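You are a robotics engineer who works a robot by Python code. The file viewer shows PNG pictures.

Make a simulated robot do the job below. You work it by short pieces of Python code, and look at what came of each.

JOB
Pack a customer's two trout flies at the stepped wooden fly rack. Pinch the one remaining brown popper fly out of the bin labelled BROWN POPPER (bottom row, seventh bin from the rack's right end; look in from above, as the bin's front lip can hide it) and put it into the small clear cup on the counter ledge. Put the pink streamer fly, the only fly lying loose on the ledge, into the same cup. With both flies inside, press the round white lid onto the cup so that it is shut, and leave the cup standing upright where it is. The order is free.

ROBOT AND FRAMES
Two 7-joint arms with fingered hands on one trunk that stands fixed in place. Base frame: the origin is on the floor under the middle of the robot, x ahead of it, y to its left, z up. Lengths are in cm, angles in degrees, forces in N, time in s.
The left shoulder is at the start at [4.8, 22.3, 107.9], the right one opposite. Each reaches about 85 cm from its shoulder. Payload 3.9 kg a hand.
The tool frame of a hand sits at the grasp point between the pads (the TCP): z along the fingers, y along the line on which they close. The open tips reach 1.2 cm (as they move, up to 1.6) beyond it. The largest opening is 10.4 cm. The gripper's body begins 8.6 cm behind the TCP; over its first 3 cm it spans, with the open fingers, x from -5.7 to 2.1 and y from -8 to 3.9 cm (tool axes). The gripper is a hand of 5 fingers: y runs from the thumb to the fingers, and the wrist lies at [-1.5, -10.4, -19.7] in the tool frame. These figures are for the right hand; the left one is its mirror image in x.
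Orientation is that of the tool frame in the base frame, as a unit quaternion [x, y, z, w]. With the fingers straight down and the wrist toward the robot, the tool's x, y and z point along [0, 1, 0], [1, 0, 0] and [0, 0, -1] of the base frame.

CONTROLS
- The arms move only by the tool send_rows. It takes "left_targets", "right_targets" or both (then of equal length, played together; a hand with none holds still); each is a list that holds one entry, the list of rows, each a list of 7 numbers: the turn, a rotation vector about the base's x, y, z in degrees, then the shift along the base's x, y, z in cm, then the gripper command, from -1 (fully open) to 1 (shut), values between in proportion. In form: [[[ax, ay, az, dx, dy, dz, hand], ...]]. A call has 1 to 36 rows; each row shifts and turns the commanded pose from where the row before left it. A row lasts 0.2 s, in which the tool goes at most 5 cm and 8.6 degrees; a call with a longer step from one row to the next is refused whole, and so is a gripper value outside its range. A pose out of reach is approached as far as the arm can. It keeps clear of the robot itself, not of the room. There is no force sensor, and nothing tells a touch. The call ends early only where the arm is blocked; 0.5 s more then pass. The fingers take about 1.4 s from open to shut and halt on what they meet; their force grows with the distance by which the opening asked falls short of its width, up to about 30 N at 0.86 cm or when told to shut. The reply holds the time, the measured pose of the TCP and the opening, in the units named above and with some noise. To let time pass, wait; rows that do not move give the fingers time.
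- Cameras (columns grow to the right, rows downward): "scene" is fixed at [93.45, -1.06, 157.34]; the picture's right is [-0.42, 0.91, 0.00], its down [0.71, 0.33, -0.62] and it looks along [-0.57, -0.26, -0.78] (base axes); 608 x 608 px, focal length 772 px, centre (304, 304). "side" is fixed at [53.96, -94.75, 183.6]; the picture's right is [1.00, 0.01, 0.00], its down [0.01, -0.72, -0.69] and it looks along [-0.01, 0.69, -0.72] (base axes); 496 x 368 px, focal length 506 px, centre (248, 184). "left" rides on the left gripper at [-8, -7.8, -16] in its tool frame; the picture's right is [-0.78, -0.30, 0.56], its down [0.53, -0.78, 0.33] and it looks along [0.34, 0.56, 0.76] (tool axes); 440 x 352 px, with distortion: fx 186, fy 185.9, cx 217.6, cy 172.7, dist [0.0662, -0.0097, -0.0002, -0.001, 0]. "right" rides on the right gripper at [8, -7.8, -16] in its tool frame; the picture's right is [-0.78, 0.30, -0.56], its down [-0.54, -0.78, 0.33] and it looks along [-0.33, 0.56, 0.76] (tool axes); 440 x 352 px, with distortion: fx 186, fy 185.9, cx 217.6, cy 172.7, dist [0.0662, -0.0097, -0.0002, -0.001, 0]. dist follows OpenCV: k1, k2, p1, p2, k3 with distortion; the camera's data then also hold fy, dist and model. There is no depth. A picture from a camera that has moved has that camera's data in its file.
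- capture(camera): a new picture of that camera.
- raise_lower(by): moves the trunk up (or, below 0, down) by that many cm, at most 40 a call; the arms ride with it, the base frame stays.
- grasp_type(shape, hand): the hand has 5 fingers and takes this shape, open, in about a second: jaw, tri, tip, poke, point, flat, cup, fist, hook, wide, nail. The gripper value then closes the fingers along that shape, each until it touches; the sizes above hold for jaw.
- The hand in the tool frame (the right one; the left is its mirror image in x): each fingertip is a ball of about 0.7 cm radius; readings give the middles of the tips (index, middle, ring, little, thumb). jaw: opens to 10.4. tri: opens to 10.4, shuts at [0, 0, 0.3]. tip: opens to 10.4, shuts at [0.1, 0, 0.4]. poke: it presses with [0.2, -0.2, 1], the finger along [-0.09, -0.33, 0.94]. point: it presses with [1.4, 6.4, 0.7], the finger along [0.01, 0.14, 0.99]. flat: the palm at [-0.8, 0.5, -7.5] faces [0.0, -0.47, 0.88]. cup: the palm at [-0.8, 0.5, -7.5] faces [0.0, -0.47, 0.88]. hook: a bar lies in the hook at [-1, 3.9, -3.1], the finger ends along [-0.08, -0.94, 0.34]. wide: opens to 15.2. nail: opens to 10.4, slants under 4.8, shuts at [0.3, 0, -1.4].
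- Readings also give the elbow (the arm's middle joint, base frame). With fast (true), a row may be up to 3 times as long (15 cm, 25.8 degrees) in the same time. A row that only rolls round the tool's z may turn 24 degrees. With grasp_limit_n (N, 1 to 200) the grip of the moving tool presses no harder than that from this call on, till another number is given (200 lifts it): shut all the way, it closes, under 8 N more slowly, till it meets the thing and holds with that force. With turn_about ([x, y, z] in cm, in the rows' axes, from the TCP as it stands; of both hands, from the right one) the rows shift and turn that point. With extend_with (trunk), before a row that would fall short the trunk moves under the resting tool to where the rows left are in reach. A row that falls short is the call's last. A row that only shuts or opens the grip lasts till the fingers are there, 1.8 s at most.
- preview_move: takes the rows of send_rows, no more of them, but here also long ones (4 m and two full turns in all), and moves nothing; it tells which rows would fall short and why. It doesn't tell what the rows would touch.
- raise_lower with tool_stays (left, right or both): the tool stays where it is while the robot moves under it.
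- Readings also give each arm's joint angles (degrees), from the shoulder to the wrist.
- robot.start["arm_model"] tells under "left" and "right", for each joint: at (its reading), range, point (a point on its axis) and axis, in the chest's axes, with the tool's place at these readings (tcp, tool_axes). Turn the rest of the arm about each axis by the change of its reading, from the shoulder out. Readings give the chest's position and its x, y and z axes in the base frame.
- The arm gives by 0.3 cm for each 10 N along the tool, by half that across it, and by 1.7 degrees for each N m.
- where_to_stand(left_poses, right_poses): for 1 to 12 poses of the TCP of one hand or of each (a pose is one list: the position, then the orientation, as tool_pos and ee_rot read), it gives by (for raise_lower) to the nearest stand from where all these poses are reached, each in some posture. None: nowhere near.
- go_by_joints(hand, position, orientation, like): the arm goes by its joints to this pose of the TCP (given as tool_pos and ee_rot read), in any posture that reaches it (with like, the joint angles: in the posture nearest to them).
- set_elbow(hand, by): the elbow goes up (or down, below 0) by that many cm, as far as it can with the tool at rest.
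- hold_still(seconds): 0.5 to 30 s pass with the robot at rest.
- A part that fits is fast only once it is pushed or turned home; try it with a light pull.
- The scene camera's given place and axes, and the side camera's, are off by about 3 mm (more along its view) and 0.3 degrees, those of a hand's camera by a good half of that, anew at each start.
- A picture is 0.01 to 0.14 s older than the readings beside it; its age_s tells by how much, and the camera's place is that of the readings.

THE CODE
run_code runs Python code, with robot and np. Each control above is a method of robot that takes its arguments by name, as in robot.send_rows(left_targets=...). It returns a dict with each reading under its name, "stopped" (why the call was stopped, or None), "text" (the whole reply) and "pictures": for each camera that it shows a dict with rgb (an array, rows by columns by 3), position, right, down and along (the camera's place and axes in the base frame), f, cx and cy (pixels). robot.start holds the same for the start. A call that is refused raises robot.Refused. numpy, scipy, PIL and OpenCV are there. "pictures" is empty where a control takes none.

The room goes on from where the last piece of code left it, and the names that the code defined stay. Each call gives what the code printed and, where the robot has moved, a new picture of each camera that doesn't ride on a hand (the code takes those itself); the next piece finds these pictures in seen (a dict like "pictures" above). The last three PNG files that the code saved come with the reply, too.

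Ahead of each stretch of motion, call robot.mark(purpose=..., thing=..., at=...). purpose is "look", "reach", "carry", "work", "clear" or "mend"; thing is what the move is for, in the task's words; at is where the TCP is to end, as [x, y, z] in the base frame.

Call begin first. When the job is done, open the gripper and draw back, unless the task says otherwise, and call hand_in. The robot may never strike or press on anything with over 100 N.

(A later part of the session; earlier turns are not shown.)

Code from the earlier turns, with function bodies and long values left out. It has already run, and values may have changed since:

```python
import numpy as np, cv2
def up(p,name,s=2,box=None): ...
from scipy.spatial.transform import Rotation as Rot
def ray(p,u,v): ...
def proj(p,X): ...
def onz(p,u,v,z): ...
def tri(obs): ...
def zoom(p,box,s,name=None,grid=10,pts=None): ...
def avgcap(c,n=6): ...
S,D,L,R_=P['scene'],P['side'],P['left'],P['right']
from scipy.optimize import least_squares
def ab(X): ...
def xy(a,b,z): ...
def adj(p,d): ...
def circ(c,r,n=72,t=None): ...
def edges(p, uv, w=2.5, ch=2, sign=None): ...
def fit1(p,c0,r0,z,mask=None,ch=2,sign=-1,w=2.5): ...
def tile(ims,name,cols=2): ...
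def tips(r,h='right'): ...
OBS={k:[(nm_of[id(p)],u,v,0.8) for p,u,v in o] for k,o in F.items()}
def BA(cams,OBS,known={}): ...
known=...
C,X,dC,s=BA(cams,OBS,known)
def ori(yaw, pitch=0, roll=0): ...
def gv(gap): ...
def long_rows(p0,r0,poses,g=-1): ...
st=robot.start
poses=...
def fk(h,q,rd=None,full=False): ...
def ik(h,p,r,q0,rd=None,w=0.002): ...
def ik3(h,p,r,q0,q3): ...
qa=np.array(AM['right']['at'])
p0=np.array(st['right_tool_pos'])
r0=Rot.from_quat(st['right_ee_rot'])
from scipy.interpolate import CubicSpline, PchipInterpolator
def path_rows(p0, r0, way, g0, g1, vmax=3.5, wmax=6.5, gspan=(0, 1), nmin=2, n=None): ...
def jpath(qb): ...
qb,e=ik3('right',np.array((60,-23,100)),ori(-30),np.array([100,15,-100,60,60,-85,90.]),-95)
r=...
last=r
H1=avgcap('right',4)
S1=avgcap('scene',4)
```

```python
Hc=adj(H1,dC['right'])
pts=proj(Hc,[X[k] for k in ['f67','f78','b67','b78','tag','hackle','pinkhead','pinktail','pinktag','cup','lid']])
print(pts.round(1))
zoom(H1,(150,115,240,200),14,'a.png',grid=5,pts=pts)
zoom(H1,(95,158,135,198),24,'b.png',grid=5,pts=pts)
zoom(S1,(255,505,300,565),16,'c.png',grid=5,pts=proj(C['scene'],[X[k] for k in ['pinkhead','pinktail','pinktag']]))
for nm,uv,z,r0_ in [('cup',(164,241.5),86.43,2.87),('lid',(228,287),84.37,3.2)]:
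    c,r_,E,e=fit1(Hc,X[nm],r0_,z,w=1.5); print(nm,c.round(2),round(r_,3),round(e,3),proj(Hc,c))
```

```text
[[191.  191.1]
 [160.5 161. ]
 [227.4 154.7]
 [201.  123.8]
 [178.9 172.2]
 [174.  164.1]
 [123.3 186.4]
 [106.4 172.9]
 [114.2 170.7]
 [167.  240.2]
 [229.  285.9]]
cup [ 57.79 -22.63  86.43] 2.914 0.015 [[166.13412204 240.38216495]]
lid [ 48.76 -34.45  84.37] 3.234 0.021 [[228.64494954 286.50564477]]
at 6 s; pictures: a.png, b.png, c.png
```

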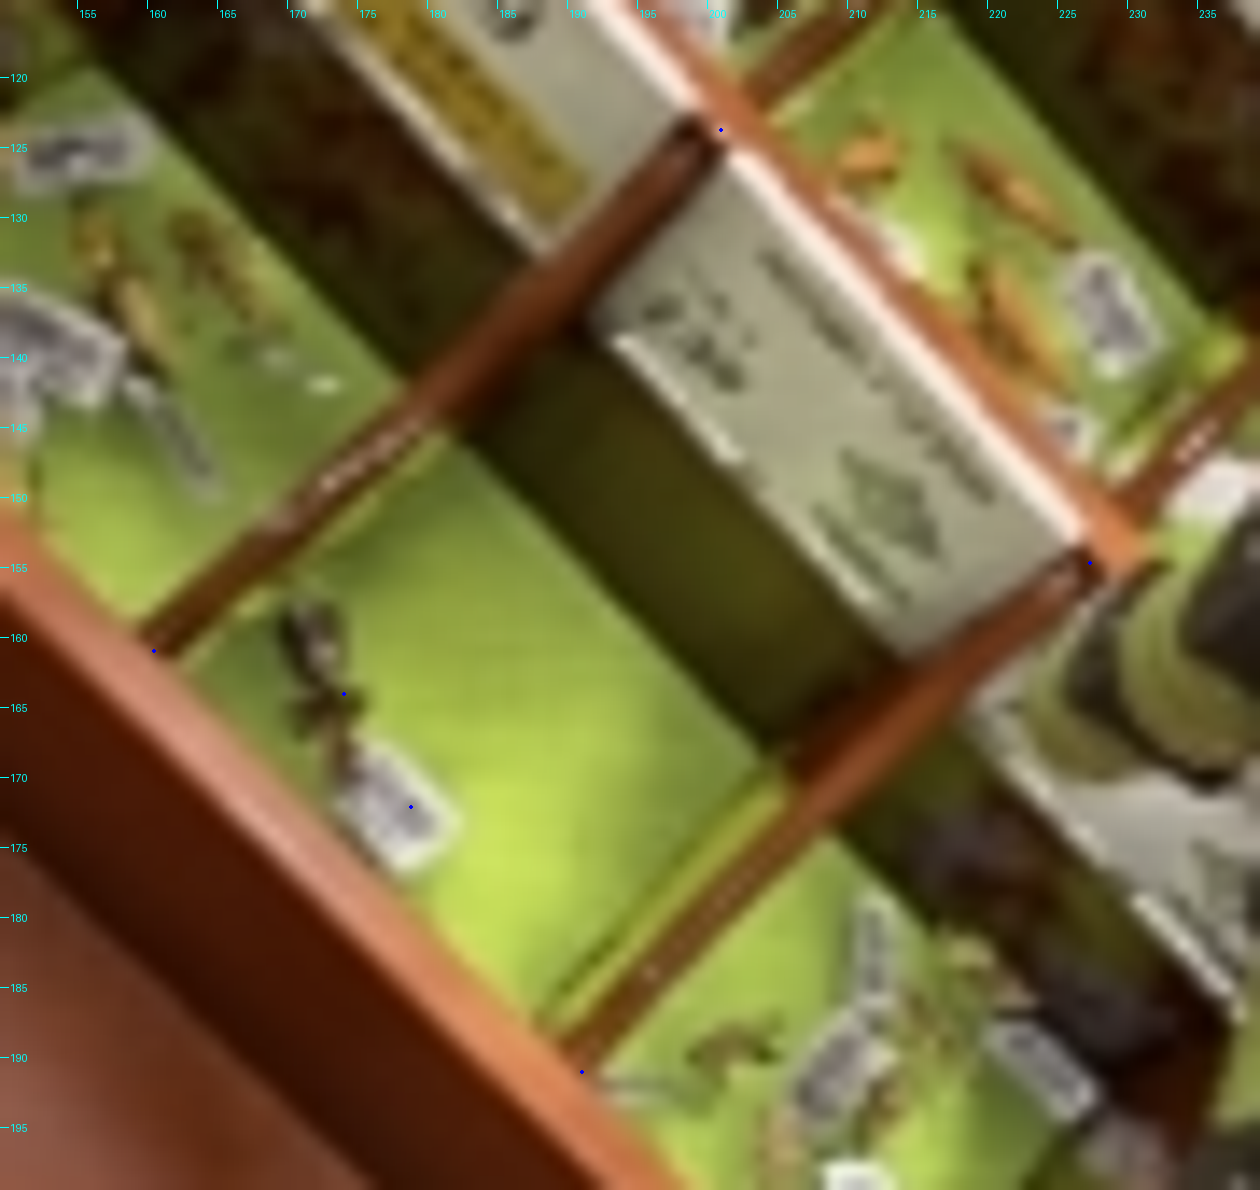

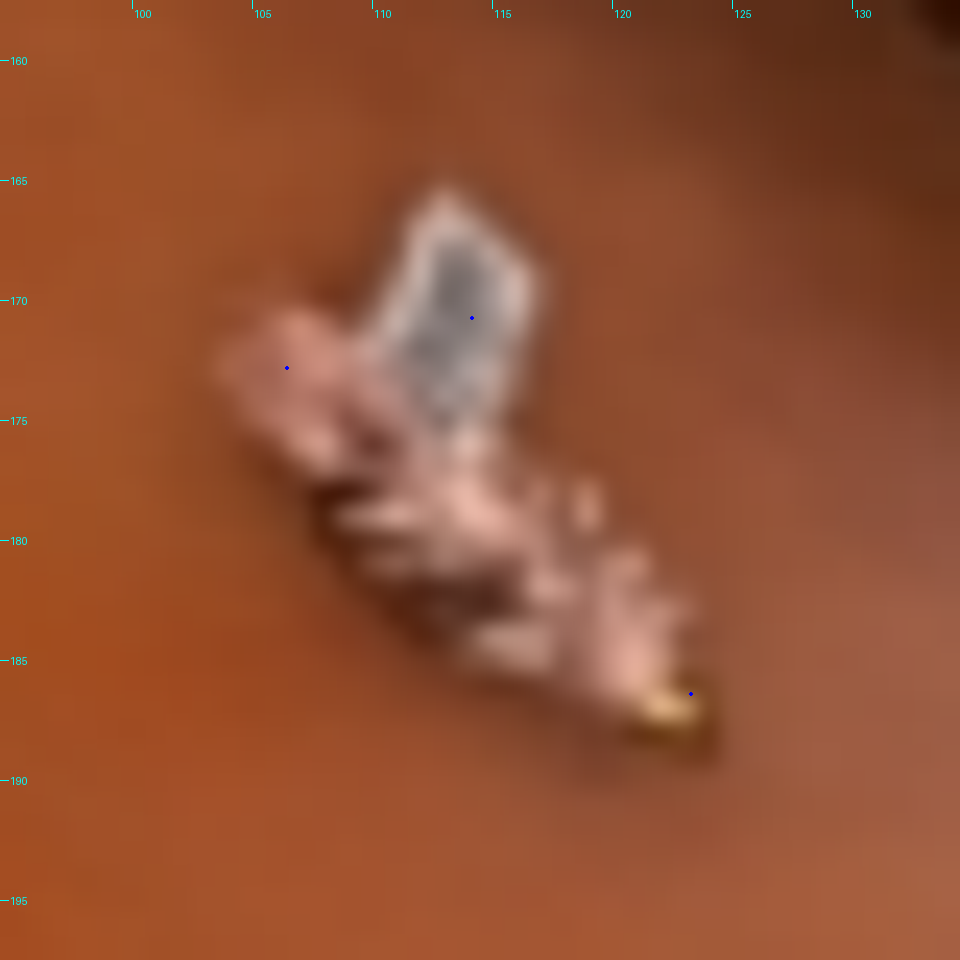

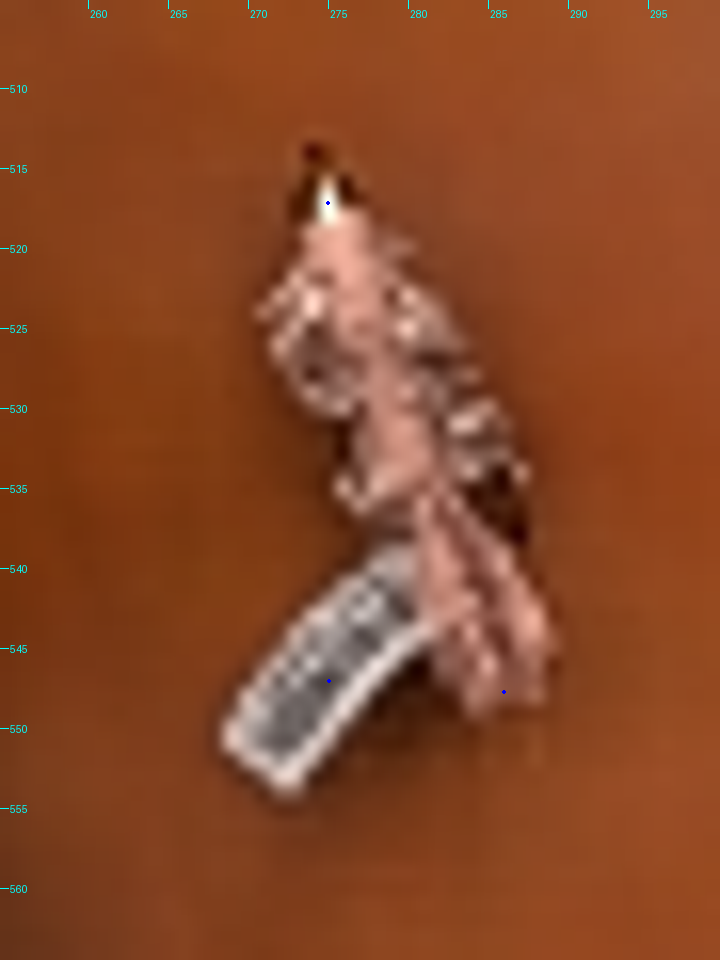

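```python
VIEW={'scene':('scene',S),'side':('side',D),'left':('left',L),'right':('right',R_),'H1':('right',H1)}
OBS['cup'].append(('H1',166.13,240.38,.25)); OBS['lid'].append(('H1',228.64,286.5,.25))
OBS['pinkhead'].append(('H1',122.6,187.3,.5)); OBS['pinktail'].append(('H1',106,173,.8)); OBS['pinktag'].append(('H1',113.3,171,.8))
OBS['tag'].append(('H1',177.7,172,.6)); OBS['hackle'].append(('H1',173,165,.6))
OBS['f67'].append(('H1',190.5,191,.8)); OBS['f78'].append(('H1',160,161,.8))
def BA2(VIEW,OBS,known={}):
    cn=['scene','side','left','right']; pn=list(OBS)
    X0=[tri([(VIEW[c][1],u,v) for c,u,v,s in OBS[k]])[0] for k in pn]
    def unpack(x): return {v:adj(p,x[6*cn.index(c):6*cn.index(c)+6]) for v,(c,p) in VIEW.items()},x[24:].reshape(-1,3)
    def res(x):
        C,X=unpack(x); r=[]
        for i,c in enumerate(cn):
            k=1 if c in('scene','side') else .6
            r+=list(x[6*i:6*i+6]/(k*np.array([.2,.2,.4,.2,.2,.2])))
        for k,Xk in zip(pn,X):
            for c,u,v,s in OBS[k]: r+=list((proj(C[c],Xk)[0]-[u,v])/s)
        for k,(Xk,o) in known.items():
            for c,u,v,s in o: r+=list((proj(C[c],Xk)[0]-[u,v])/s)
        return np.array(r)
    s=least_squares(res,np.r_[np.zeros(24),np.ravel(X0)],loss='soft_l1')
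    C,X=unpack(s.x); return C,dict(zip(pn,X)),{c:s.x[6*i:6*i+6] for i,c in enumerate(cn)},s
C,X,dC,s=BA2(VIEW,OBS,known)
for k in X: print(k,X[k].round(2),ab(X[k]).round(2))
for k in dC: print(k,dC[k].round(2))
body=tri([(C['scene'],278,527),(C['H1'],117,181.5)])[0]; print('body',body,ab(body))
for z in [83.5,83.7,83.9]:
    print(z,proj(C['scene'],circ([*X['lid'][:2],z],3.2))[:,1].max().round(1),[proj(C['scene'],circ([*X['cup'][:2],z],rr))[:,1].max().round(1) for rr in (2.5,2.6,2.7)])
cur={'p':np.array([60,-23,100.]),'r':ori(-30),'g':-1.}
def go(way,g=None,lim=None,show=True,**kw):
    global last
    g=cur['g'] if g is None else g
    rows=path_rows(cur['p'],cur['r'],[(np.array(p,float),r) for p,r in way],cur['g'],g,**kw)
    return send(rows,lim,show)
def send(rows,lim=None,show=True):
    global last
    kw={} if lim is None else {'grasp_limit_n':lim}
    last=robot.send_rows(right_targets=[[[float(v) for v in r] for r in rows]],**kw)
    for r in rows:
        cur['p']=cur['p']+np.array(r[3:6]); cur['r']=Rot.from_rotvec(np.radians(r[:3]))*cur['r']; cur['g']=r[6]
    if show or last['stopped']: rep(last)
    return last
def rep(r):
    Rm=Rot.from_quat(r['right_ee_rot'])
    print('t',r['time_s'],'stopped',r['stopped'],'pos',r['right_tool_pos'],'cmd',cur['p'].round(2),'rot err',np.degrees((Rm*cur['r'].inv()).as_rotvec()).round(1),'gap',r['right_finger_gap'])
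    print('  tips tool',r['right_fingertips']); print('  tips ab',ab(tips(r))[[0,4]].round(2).tolist(),'q',r['right_joint angles'])
tgt=np.array([body[0],body[1],87.0])
way=[((66,-17.2,93),ori(-42)),(tgt,ori(-45))]
rows=path_rows(cur['p'],cur['r'],way,-1,gv(2.2),vmax=2.5,gspan=(0,.8))
pv=robot.preview_move(right_targets=[rows]); print(pv['text'][:200])
if 'every row' in pv['text']:
    send(rows)
    H2=avgcap('right',4); S2=avgcap('scene',4); D2=avgcap('side',4)
    up(H2,'a.png',3); zoom(S2,(180,380,400,600),5,'b.png'); zoom(D2,(250,150,350,270),9,'c.png')
```

```text
f67 [ 65.12 -26.61  88.05] [27.23 64.87 88.05]
f78 [ 70.09 -21.57  88.06] [34.3  64.81 88.06]
b67 [ 70.49 -31.76  92.97] [27.39 72.3  92.97]
b78 [ 75.46 -26.97  93.1 ] [34.29 72.43 93.1 ]
tag [ 69.16 -25.45  86.17] [30.91 66.9  86.17]
hackle [ 70.65 -24.71  85.93] [32.48 67.43 85.93]
pinkhead [ 66.63 -16.89  84.35] [35.17 59.05 84.35]
pinktail [ 68.89 -14.62  84.02] [38.38 59.05 84.02]
pinktag [ 69.3  -15.59  84.08] [37.98 60.03 84.08]
cupfloor [ 57.79 -22.76  84.12] [24.77 56.96 84.12]
lid [ 48.85 -34.52  84.39] [10.13 58.96 84.39]
cup [ 57.83 -22.71  86.44] [24.83 56.95 86.44]
scene [-0.01 -0.03 -0.77 -0.11 -0.09  0.22]
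side [ 0.08 -0.02  0.48  0.1   0.17 -0.14]
left [ 0.09  0.07 -0.02 -0.07  0.06  0.04]
right [-0.06 -0.05  0.11  0.01 -0.15 -0.09]
body [ 67.47 -16.12  84.42] [36.30993321 59.10705584 84.42      ]
83.5 354.8 [np.float64(449.7), np.float64(450.6), np.float64(451.4)]
83.7 353.9 [np.float64(448.8), np.float64(449.7), np.float64(450.5)]
83.9 352.9 [np.float64(448.0), np.float64(448.8), np.float64(449.6)]
every row is in reach
right fingertips at the last pose, as now bent (base frame): [[71.6, -20.2, 86.8], [66.6, -16.5, 91.7], [65.2, -17.4, 92.5], [64.3, -18.2, 93.2], [63.2, -11.9, 86.8]]
t 8.1 stopped None pos [67.43, -15.98, 86.97] cmd [ 67.47 -16.12  87.  ] rot err [0.  0.3 0.1] gap 2.02
  tips tool [[0.39, 1.36, -1.49], [-0.89, -0.4, -4.74], [-2.53, -0.67, -5.64], [-3.64, -0.77, -6.31], [0.26, -1.62, -1.59]]
  tips ab [[36.78, 60.34, 88.45], [36.64, 57.36, 88.56]] q [97.8, 17.2, -94.1, 63.4, 55.4, -88.0, 92.7]
at 8 s; pictures: scene, side, a.png, b.png, c.png
```

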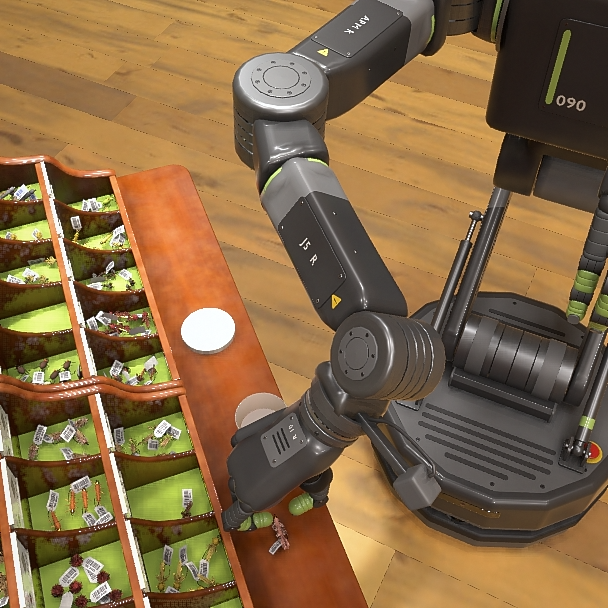

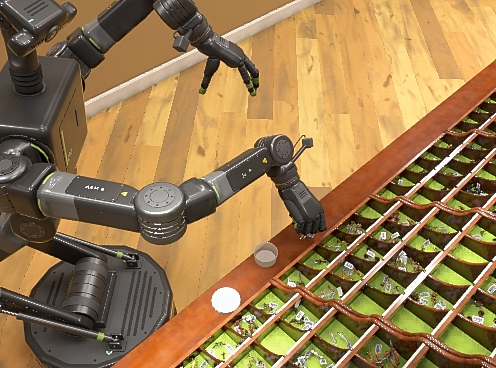

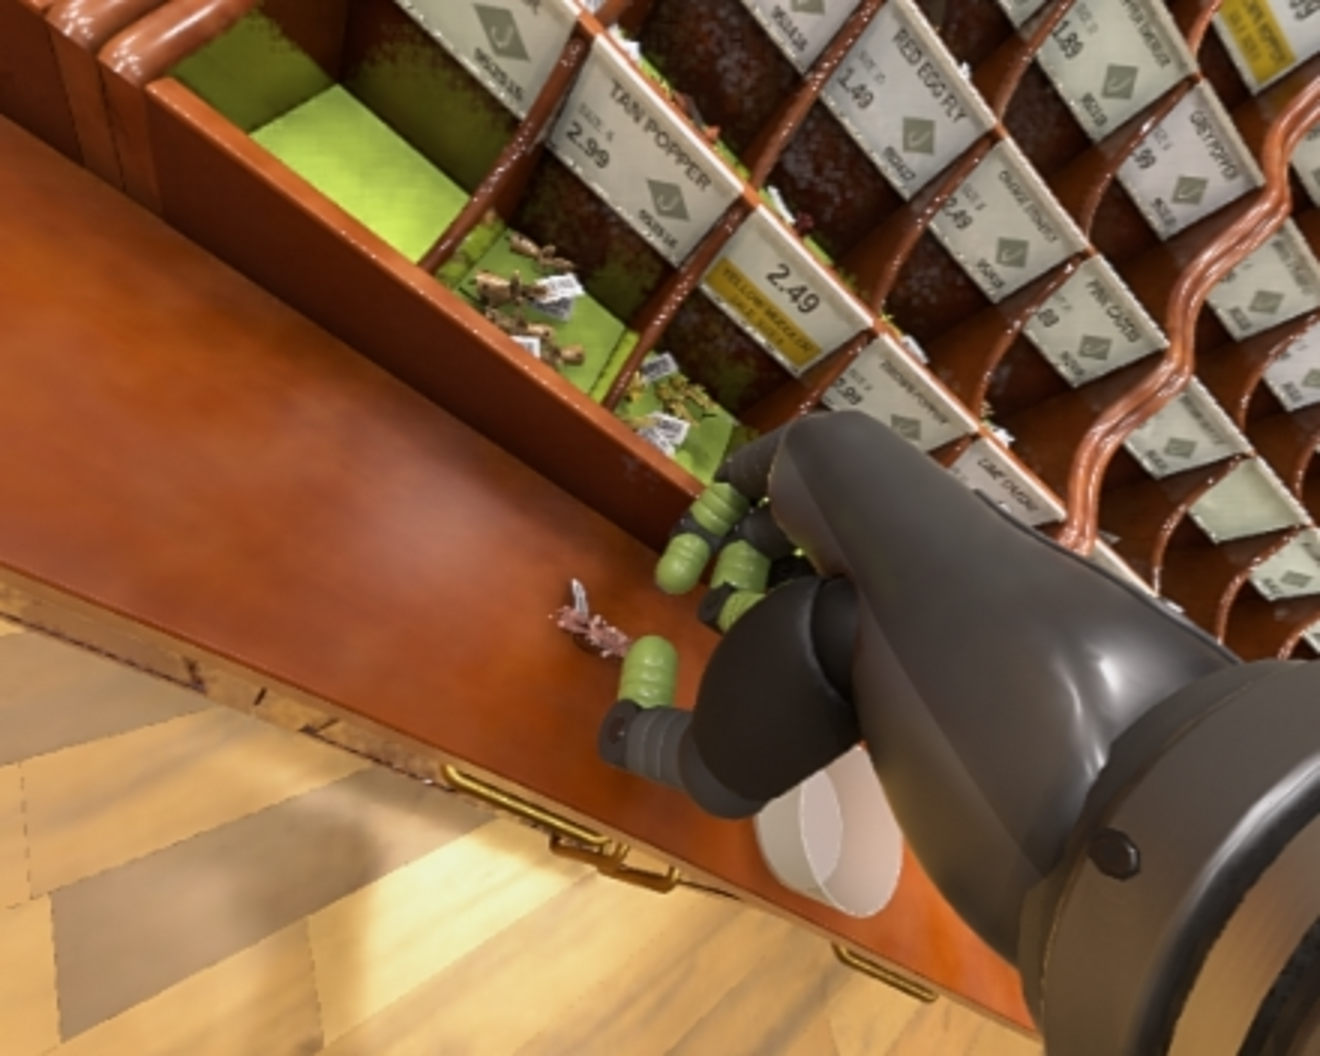

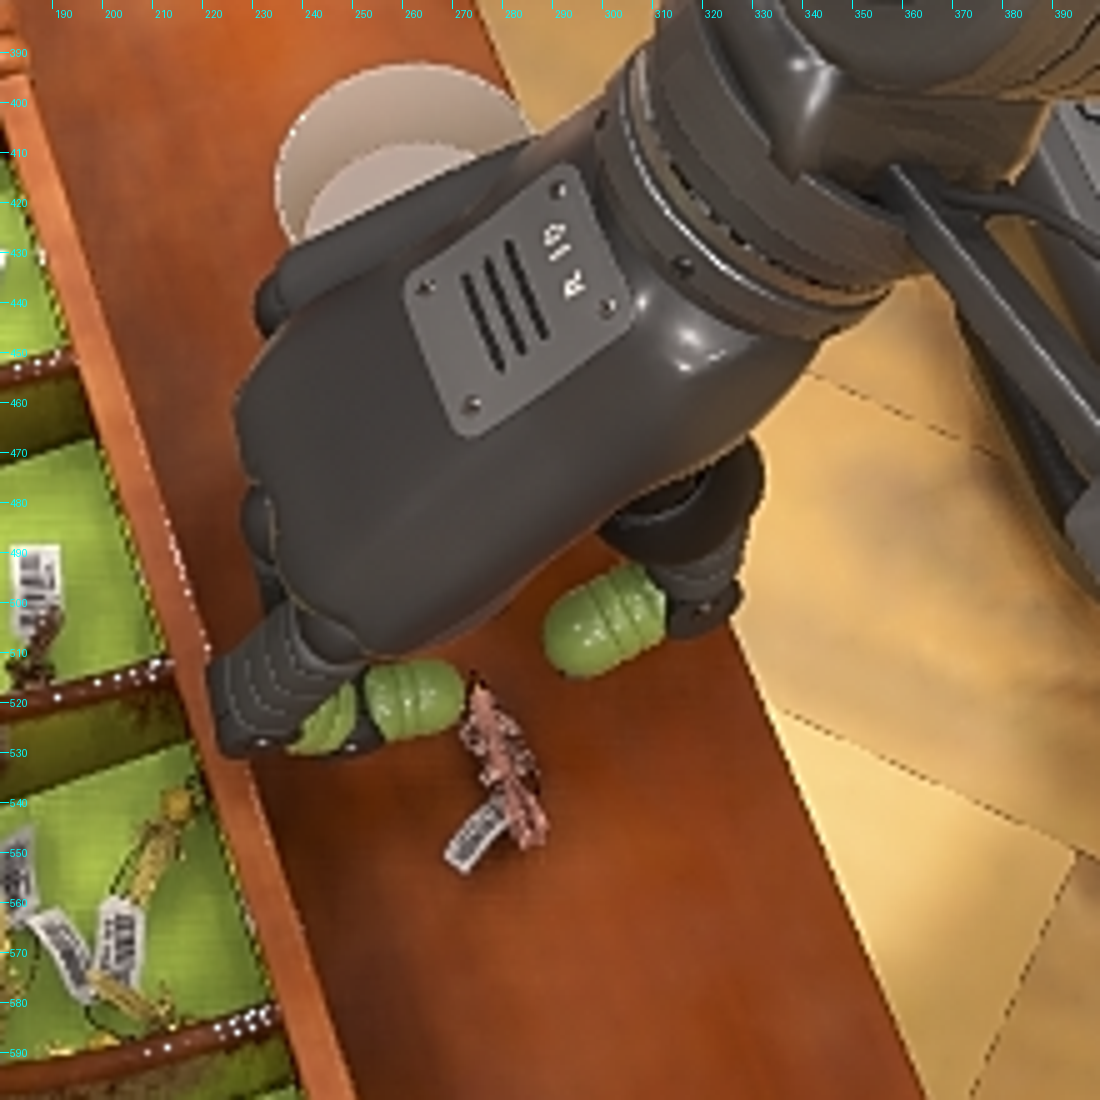

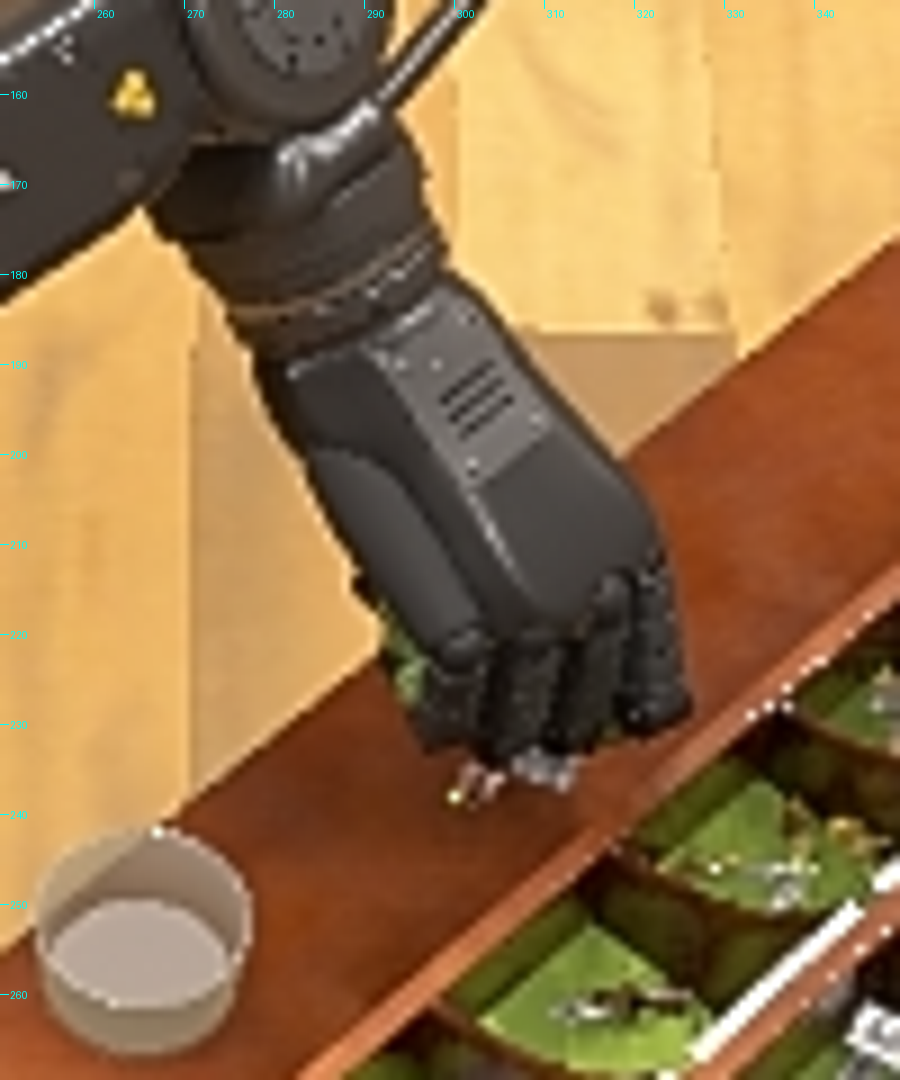

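```python
Sc=adj(S2,dC['scene']);Dc=adj(D2,dC['side']);Hc=adj(H2,dC['right'])
tp=tips(last)
def totool(Xw,r=None):
    r=r or last; return (np.array(Xw)-r['right_tool_pos'])@Rot.from_quat(r['right_ee_rot']).as_matrix()
tile([zoom(S2,(210,480,335,560),8,pts=proj(Sc,tp)),zoom(H2,(180,135,275,275),6,pts=proj(Hc,np.vstack([tp,body,X['pinkhead'],X['pinktail']]))),zoom(D2,(290,205,335,245),18,grid=5,pts=proj(Dc,tp))],'a.png')
for nm,o in {'pip':[(Sc,229,523.5),(Dc,323,228),(Hc,247,160)],'dip':[(Sc,250,522),(Hc,233,178)],'thumbip':[(Sc,319,499),(Hc,208,245)]}.items():
    Xk,e=tri(o); print(nm,Xk,e,ab(Xk).round(2),totool(Xk).round(2))
print('lip outer',[ab(onz(Sc,u,v,88.05)).round(2) for u,v in [(246.5,589.5),(212,483)]],'inner',ab(onz(Sc,238,589.5,88.05)).round(2))
print('knuckle edge',[ab(onz(Sc,221,520,z)).round(2) for z in (90.5,91.5,92.5)])
```

```text
pip [ 71.22 -19.06  90.73] [0.07, 0.13, 0.19] [36.88 63.84 90.73] [ 0.48  4.85 -3.78]
dip [ 69.85 -17.74  89.3 ] [0.03, 0.03] [36.85 61.94 89.3 ] [ 0.45  2.95 -2.34]
thumbip [ 65.09 -12.83  89.1 ] [0.05, 0.05] [36.95 55.1  89.1 ] [ 0.58 -3.89 -2.12]
lip outer [array([42.25, 64.07, 88.05]), array([31.26, 64.11, 88.05])] inner [41.99 64.78 88.05]
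knuckle edge [array([36.27, 64.45, 90.5 ]), array([36.71, 64.49, 91.5 ]), array([37.15, 64.53, 92.5 ])]
at 8 s; pictures: a.png
```

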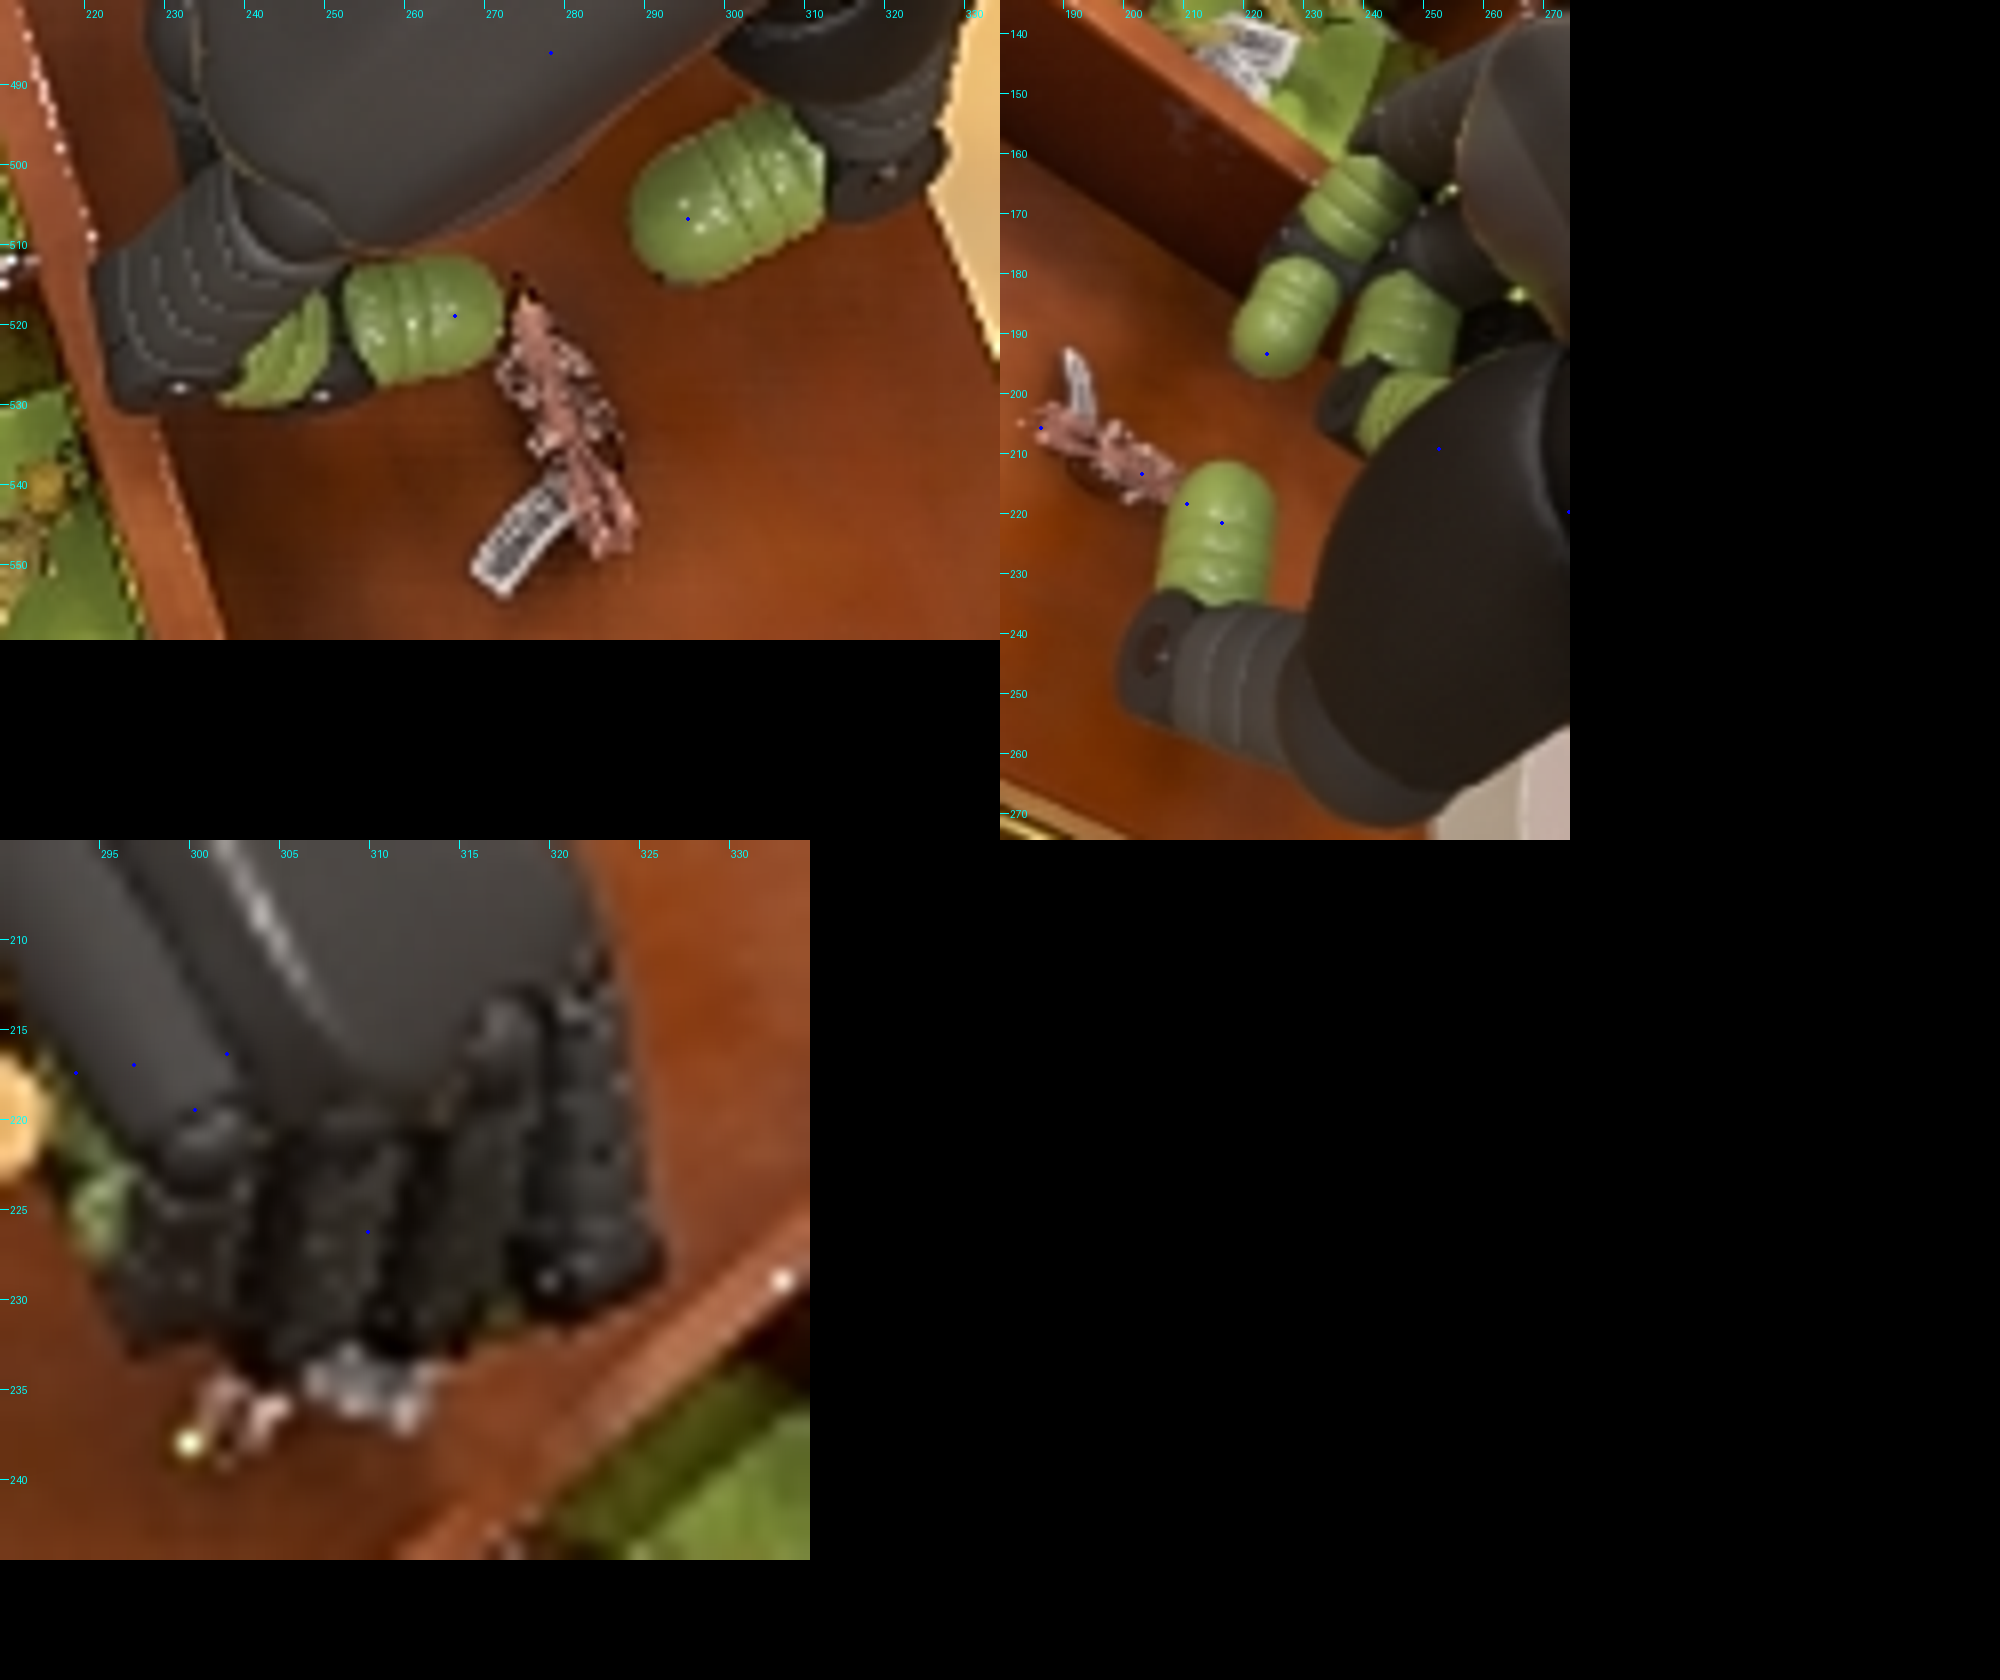

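```python
robot.mark(purpose='mend',thing='pink streamer fly',at=[67.47,-16.12,90.2])
go([((67.47,-16.12,90.2),ori(-45))],vmax=2.5,show=False)
last=robot.grasp_type(shape='tip',hand='right'); cur['g']=-1.; rep(last)
robot.mark(purpose='reach',thing='pink streamer fly',at=[67.47,-16.12,84.9])
g=gv(2.0)
rows=[[0,0,0,0,0,dz,gg] for dz,gg in zip([0,-.1,-.3,-.6,-1,-1,-.5],np.r_[np.linspace(-1,g,7)[1:],g])]
send(rows)
H3=avgcap('right',4); S3=avgcap('scene',4); D3=avgcap('side',4)
Sc=adj(S3,dC['scene']);Dc=adj(D3,dC['side']);Hc=adj(H3,dC['right']); tp=tips(last)
zoom(S3,(210,460,335,560),8,'a.png',pts=proj(Sc,tp));zoom(H3,(160,130,290,280),7,'b.png',pts=proj(Hc,np.vstack([tp,body])));zoom(D3,(280,195,335,250),16,'c.png',grid=5,pts=proj(Dc,tp))
```

```text
t 10.7 stopped None pos [67.5, -16.14, 90.09] cmd [ 67.47 -16.12  90.2 ] rot err [ 0.1  0.1 -0.1] gap 9.46
  tips tool [[-0.01, 5.45, 0.41], [-0.95, -0.35, -4.72], [-2.57, -0.68, -5.51], [-3.5, -0.77, -6.2], [0.09, -5.84, 0.16]]
  tips ab [[36.3, 64.59, 89.67], [36.41, 53.3, 89.95]] q [101.3, 17.3, -94.1, 63.6, 57.9, -90.1, 91.5]
t 13.3 stopped None pos [67.42, -16.05, 86.64] cmd [ 67.47 -16.12  86.7 ] rot err [ 0.2  0.2 -0.1] gap 2.2
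  tips tool [[0.07, 1.44, 0.3], [-0.95, -0.35, -4.72], [-2.49, -0.78, -5.57], [-3.5, -0.77, -6.2], [0.12, -1.67, 0.2]]
  tips ab [[36.39, 60.46, 86.33], [36.45, 57.35, 86.45]] q [97.9, 17.4, -94.6, 63.7, 55.6, -87.8, 93.3]
at 13 s; pictures: scene, side, a.png, b.png, c.png
```

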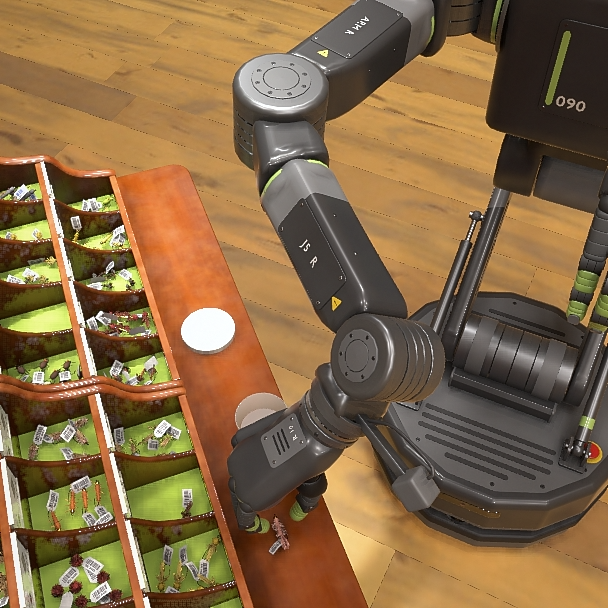

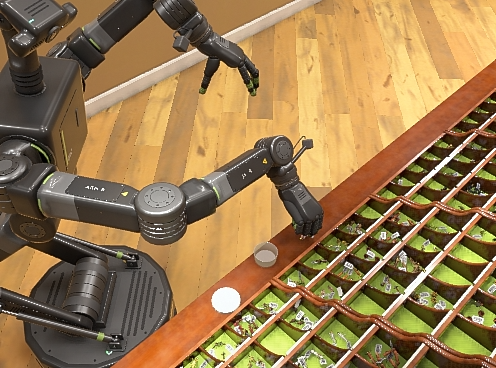

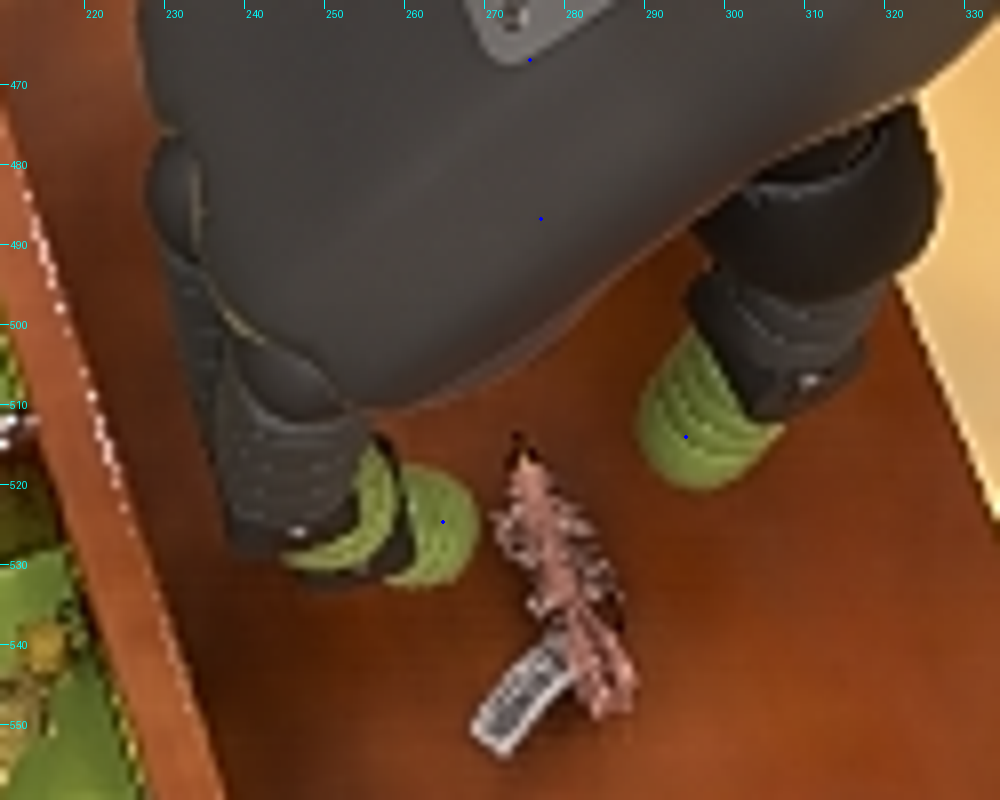

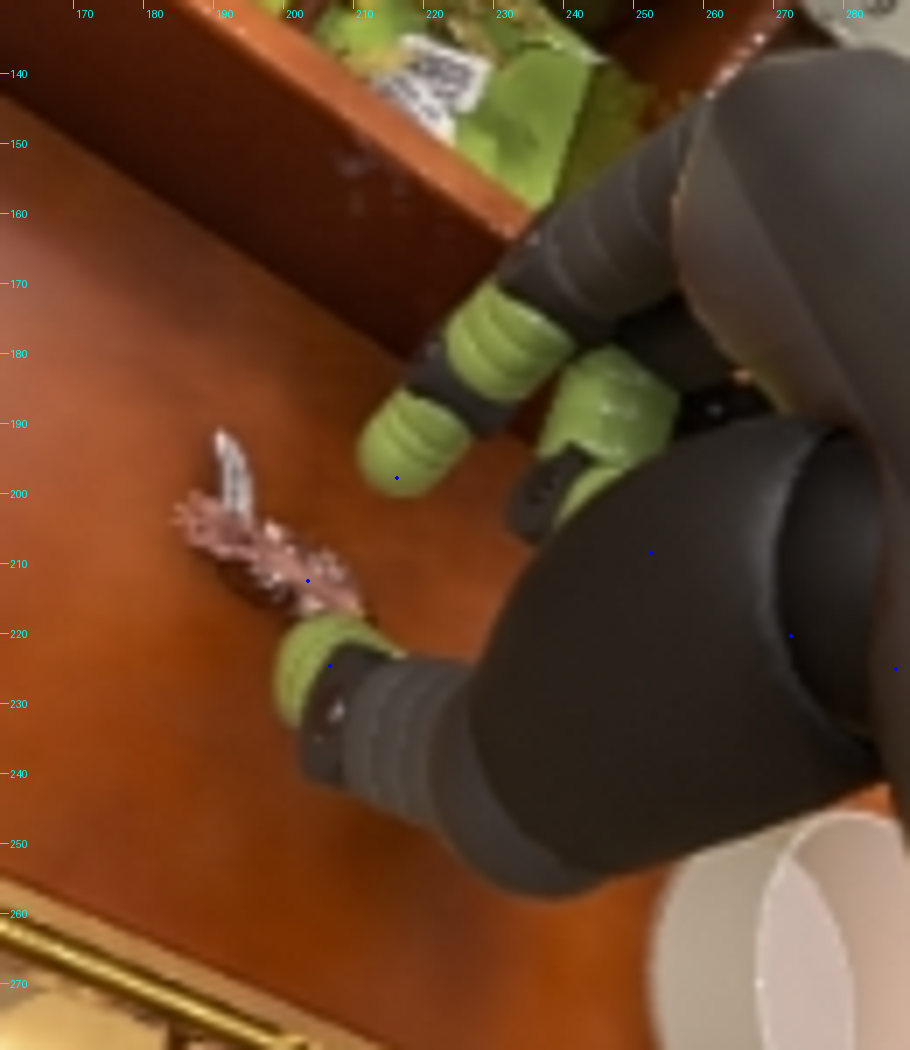

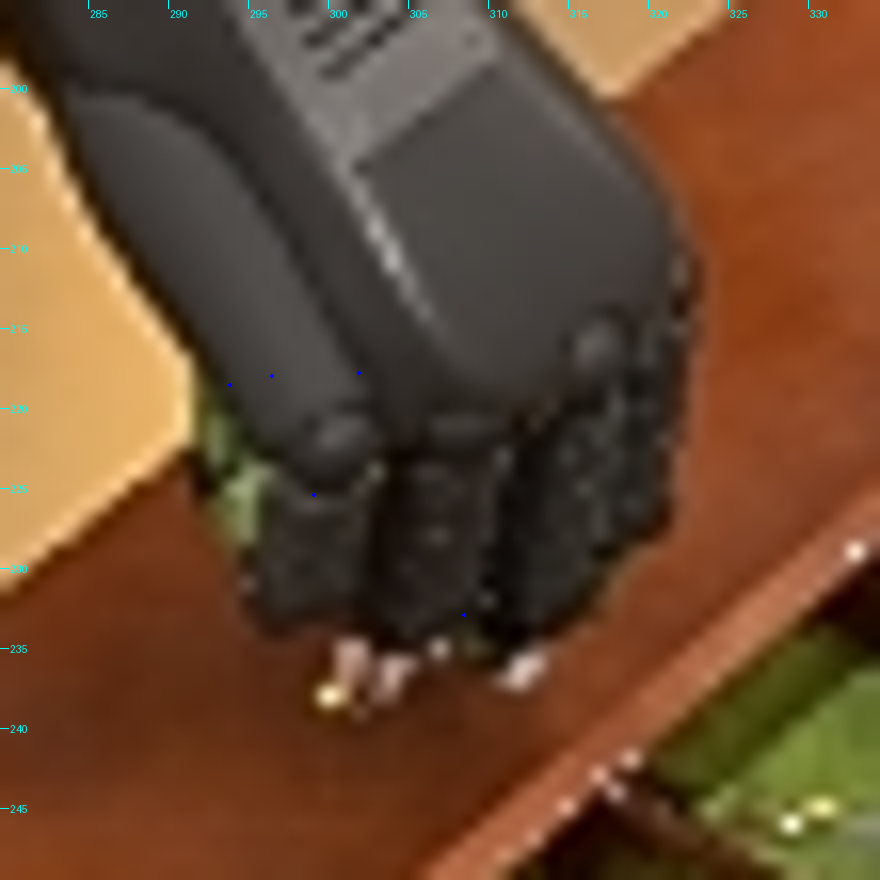

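```python
JT={}
for nm,o in {'itip':[(Sc,261.8,525.3),(Hc,218,193.3)],'ttip':[(Sc,296.8,513),(Hc,207,225.5)],'pip':[(Sc,246,521),(Hc,237,171)],'dip':[(Sc,253.5,526),(Hc,225,184)],'thumbip':[(Sc,307,504),(Hc,213,231)],'thumbmcp':[(Sc,311,484),(Hc,238,240)],'midpip':[(Sc,239,503),(Hc,252,178)]}.items():
    Xk,e=tri(o); JT[nm]=totool(Xk); print(nm,e,ab(Xk).round(2),totool(Xk).round(2))
b2=tri([(Sc,278,527),(Hc,202,212.3),(adj(H1,dC['right']),117,181.5)]); print(b2,ab(b2[0]))
go([((67.47,-16.17,84.87),ori(-45))],vmax=.8)
send([[0,0,0,0,0,0,1]],lim=6)
H4=avgcap('right',4); S4=avgcap('scene',4)
tile([zoom(S4,(230,480,330,570),8),zoom(H4,(170,160,260,250),8)],'a.png')
```

```text
itip [0.03, 0.03] [36.56 60.8  86.78] [ 0.24  1.77 -0.15]
ttip [0.0, 0.0] [36.5 57.2 86.7] [ 0.17 -1.82 -0.05]
pip [0.04, 0.04] [36.91 62.3  89.81] [ 0.59  3.26 -3.18]
dip [0.03, 0.03] [36.68 61.63 87.74] [ 0.36  2.6  -1.11]
thumbip [0.0, 0.0] [36.87 56.29 88.85] [ 0.54 -2.75 -2.2 ]
thumbmcp [0.03, 0.03] [36.27 55.66 91.61] [-0.06 -3.38 -4.95]
midpip [0.07, 0.07] [35.19 62.42 90.15] [-1.13  3.38 -3.52]
(array([ 67.49, -16.11,  84.28]), [0.1, 0.09, 0.01]) [36.33114642 59.11412691 84.28      ]
t 14.5 stopped None pos [67.53, -16.11, 84.82] cmd [ 67.47 -16.17  84.87] rot err [ 0.1  0.1 -0.3] gap 1.9
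  tips tool [[-0.01, 1.6, 0.39], [-0.9, -0.3, -4.74], [-2.51, -0.7, -5.47], [-3.58, -0.79, -6.1], [-0.04, -1.75, 0.28]]
  tips ab [[36.34, 60.74, 84.43], [36.33, 57.39, 84.54]] q [96.1, 17.3, -94.9, 63.2, 54.4, -86.6, 94.0]
t 15.8 stopped None pos [67.48, -16.24, 84.82] cmd [ 67.47 -16.17  84.87] rot err [ 0.1  0.1 -0.3] gap 0.67
  tips tool [[0.11, 1.17, 0.46], [-0.95, -0.29, -5.24], [-2.49, -0.75, -6.06], [-3.64, -0.7, -6.65], [0.02, -1.07, 0.32]]
  tips ab [[36.33, 60.37, 84.36], [36.26, 58.13, 84.5]] q [96.1, 17.3, -94.9, 63.2, 54.4, -86.6, 93.9]
at 16 s; pictures: scene, side, a.png
```

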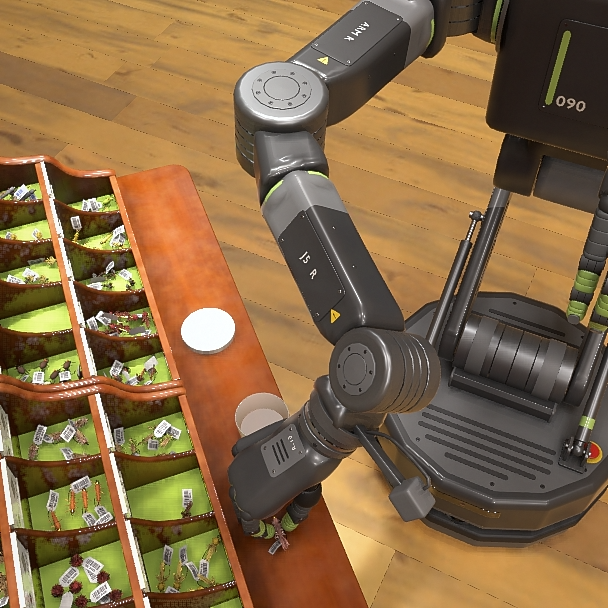

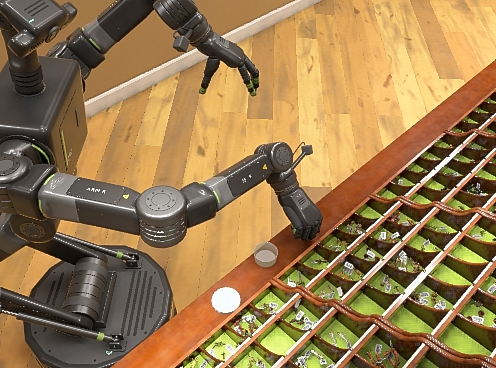

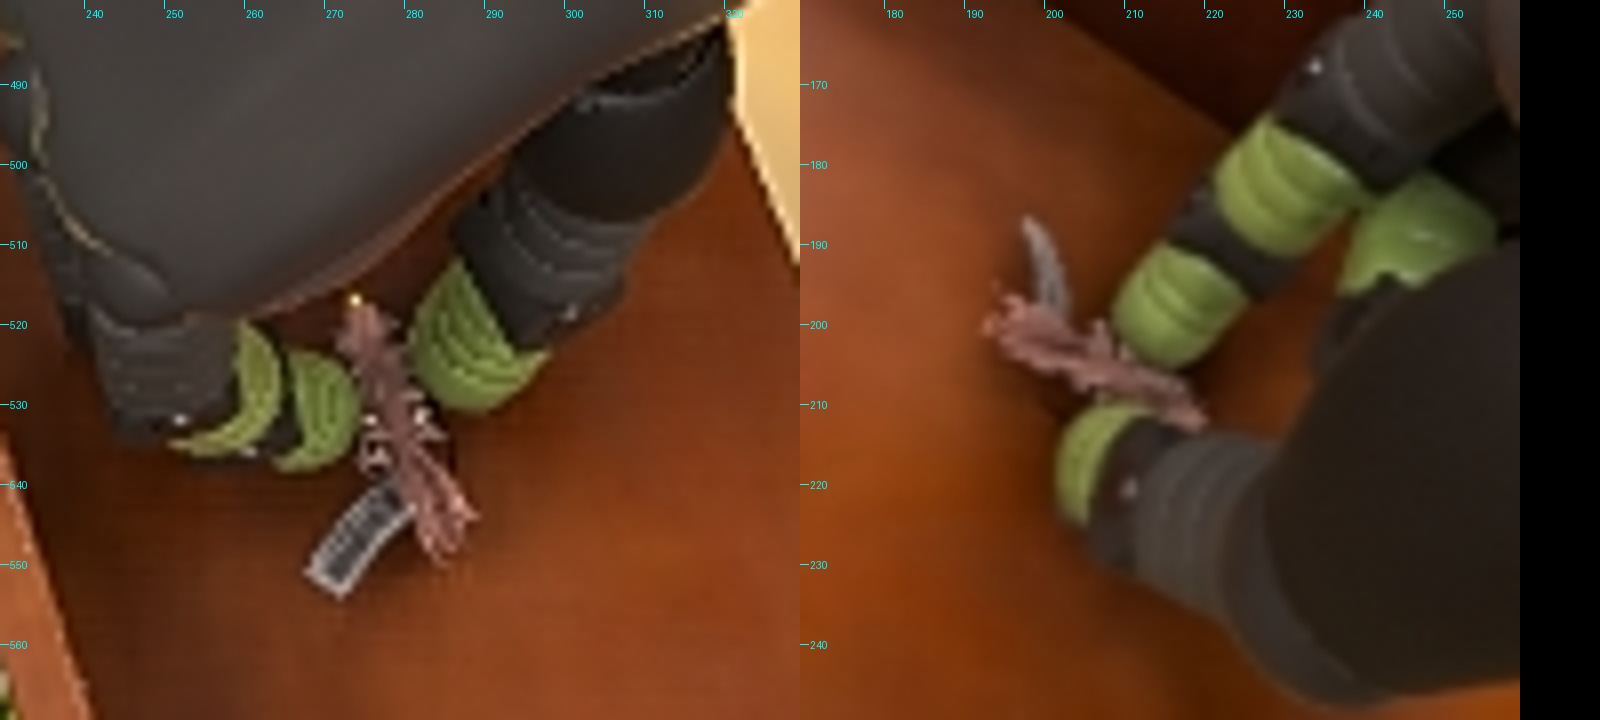

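```python
cupc=X['cup'].copy(); ca,cb,_=ab(cupc)
over=xy(ca-.55,cb-.1,88.3)
robot.mark(purpose='carry',thing='pink streamer fly',at=[float(over[0]),float(over[1]),86.2])
p1=cur['p']+[0,0,2.1]
rows=[[0,0,0,0,0,dz,1] for dz in (.5,.8,.8)]
rows+=path_rows(p1,cur['r'],[(xy(33.5,58.5,89.2),ori(-45)),(xy(28,57.3,89.3),ori(-45)),(over,ori(-45))],1,1,vmax=2.2)
send(rows)
H5=avgcap('right',4); S5=avgcap('scene',4)
Sc=adj(S5,dC['scene']);Hc=adj(H5,dC['right'])
tile([zoom(S5,(215,365,315,465),8,pts=proj(Sc,circ(cupc,2.87,36))),zoom(H5,(160,160,260,260),8,pts=proj(Hc,circ(cupc,2.87,36)))],'a.png')
```

```text
t 19.0 stopped None pos [57.32, -23.22, 88.42] cmd [ 57.37 -23.03  88.3 ] rot err [ 0.1  0.1 -0.3] gap 0.01
  tips tool [[0.11, 0.7, 0.39], [-0.94, -0.23, -5.88], [-2.5, -0.41, -6.57], [-3.7, -0.49, -7.02], [0.1, -0.41, 0.26]]
  tips ab [[24.22, 57.65, 88.03], [24.21, 56.54, 88.16]] q [100.8, 39.1, -94.7, 97.8, 56.5, -95.9, 102.7]
at 19 s; pictures: scene, side, a.png
```

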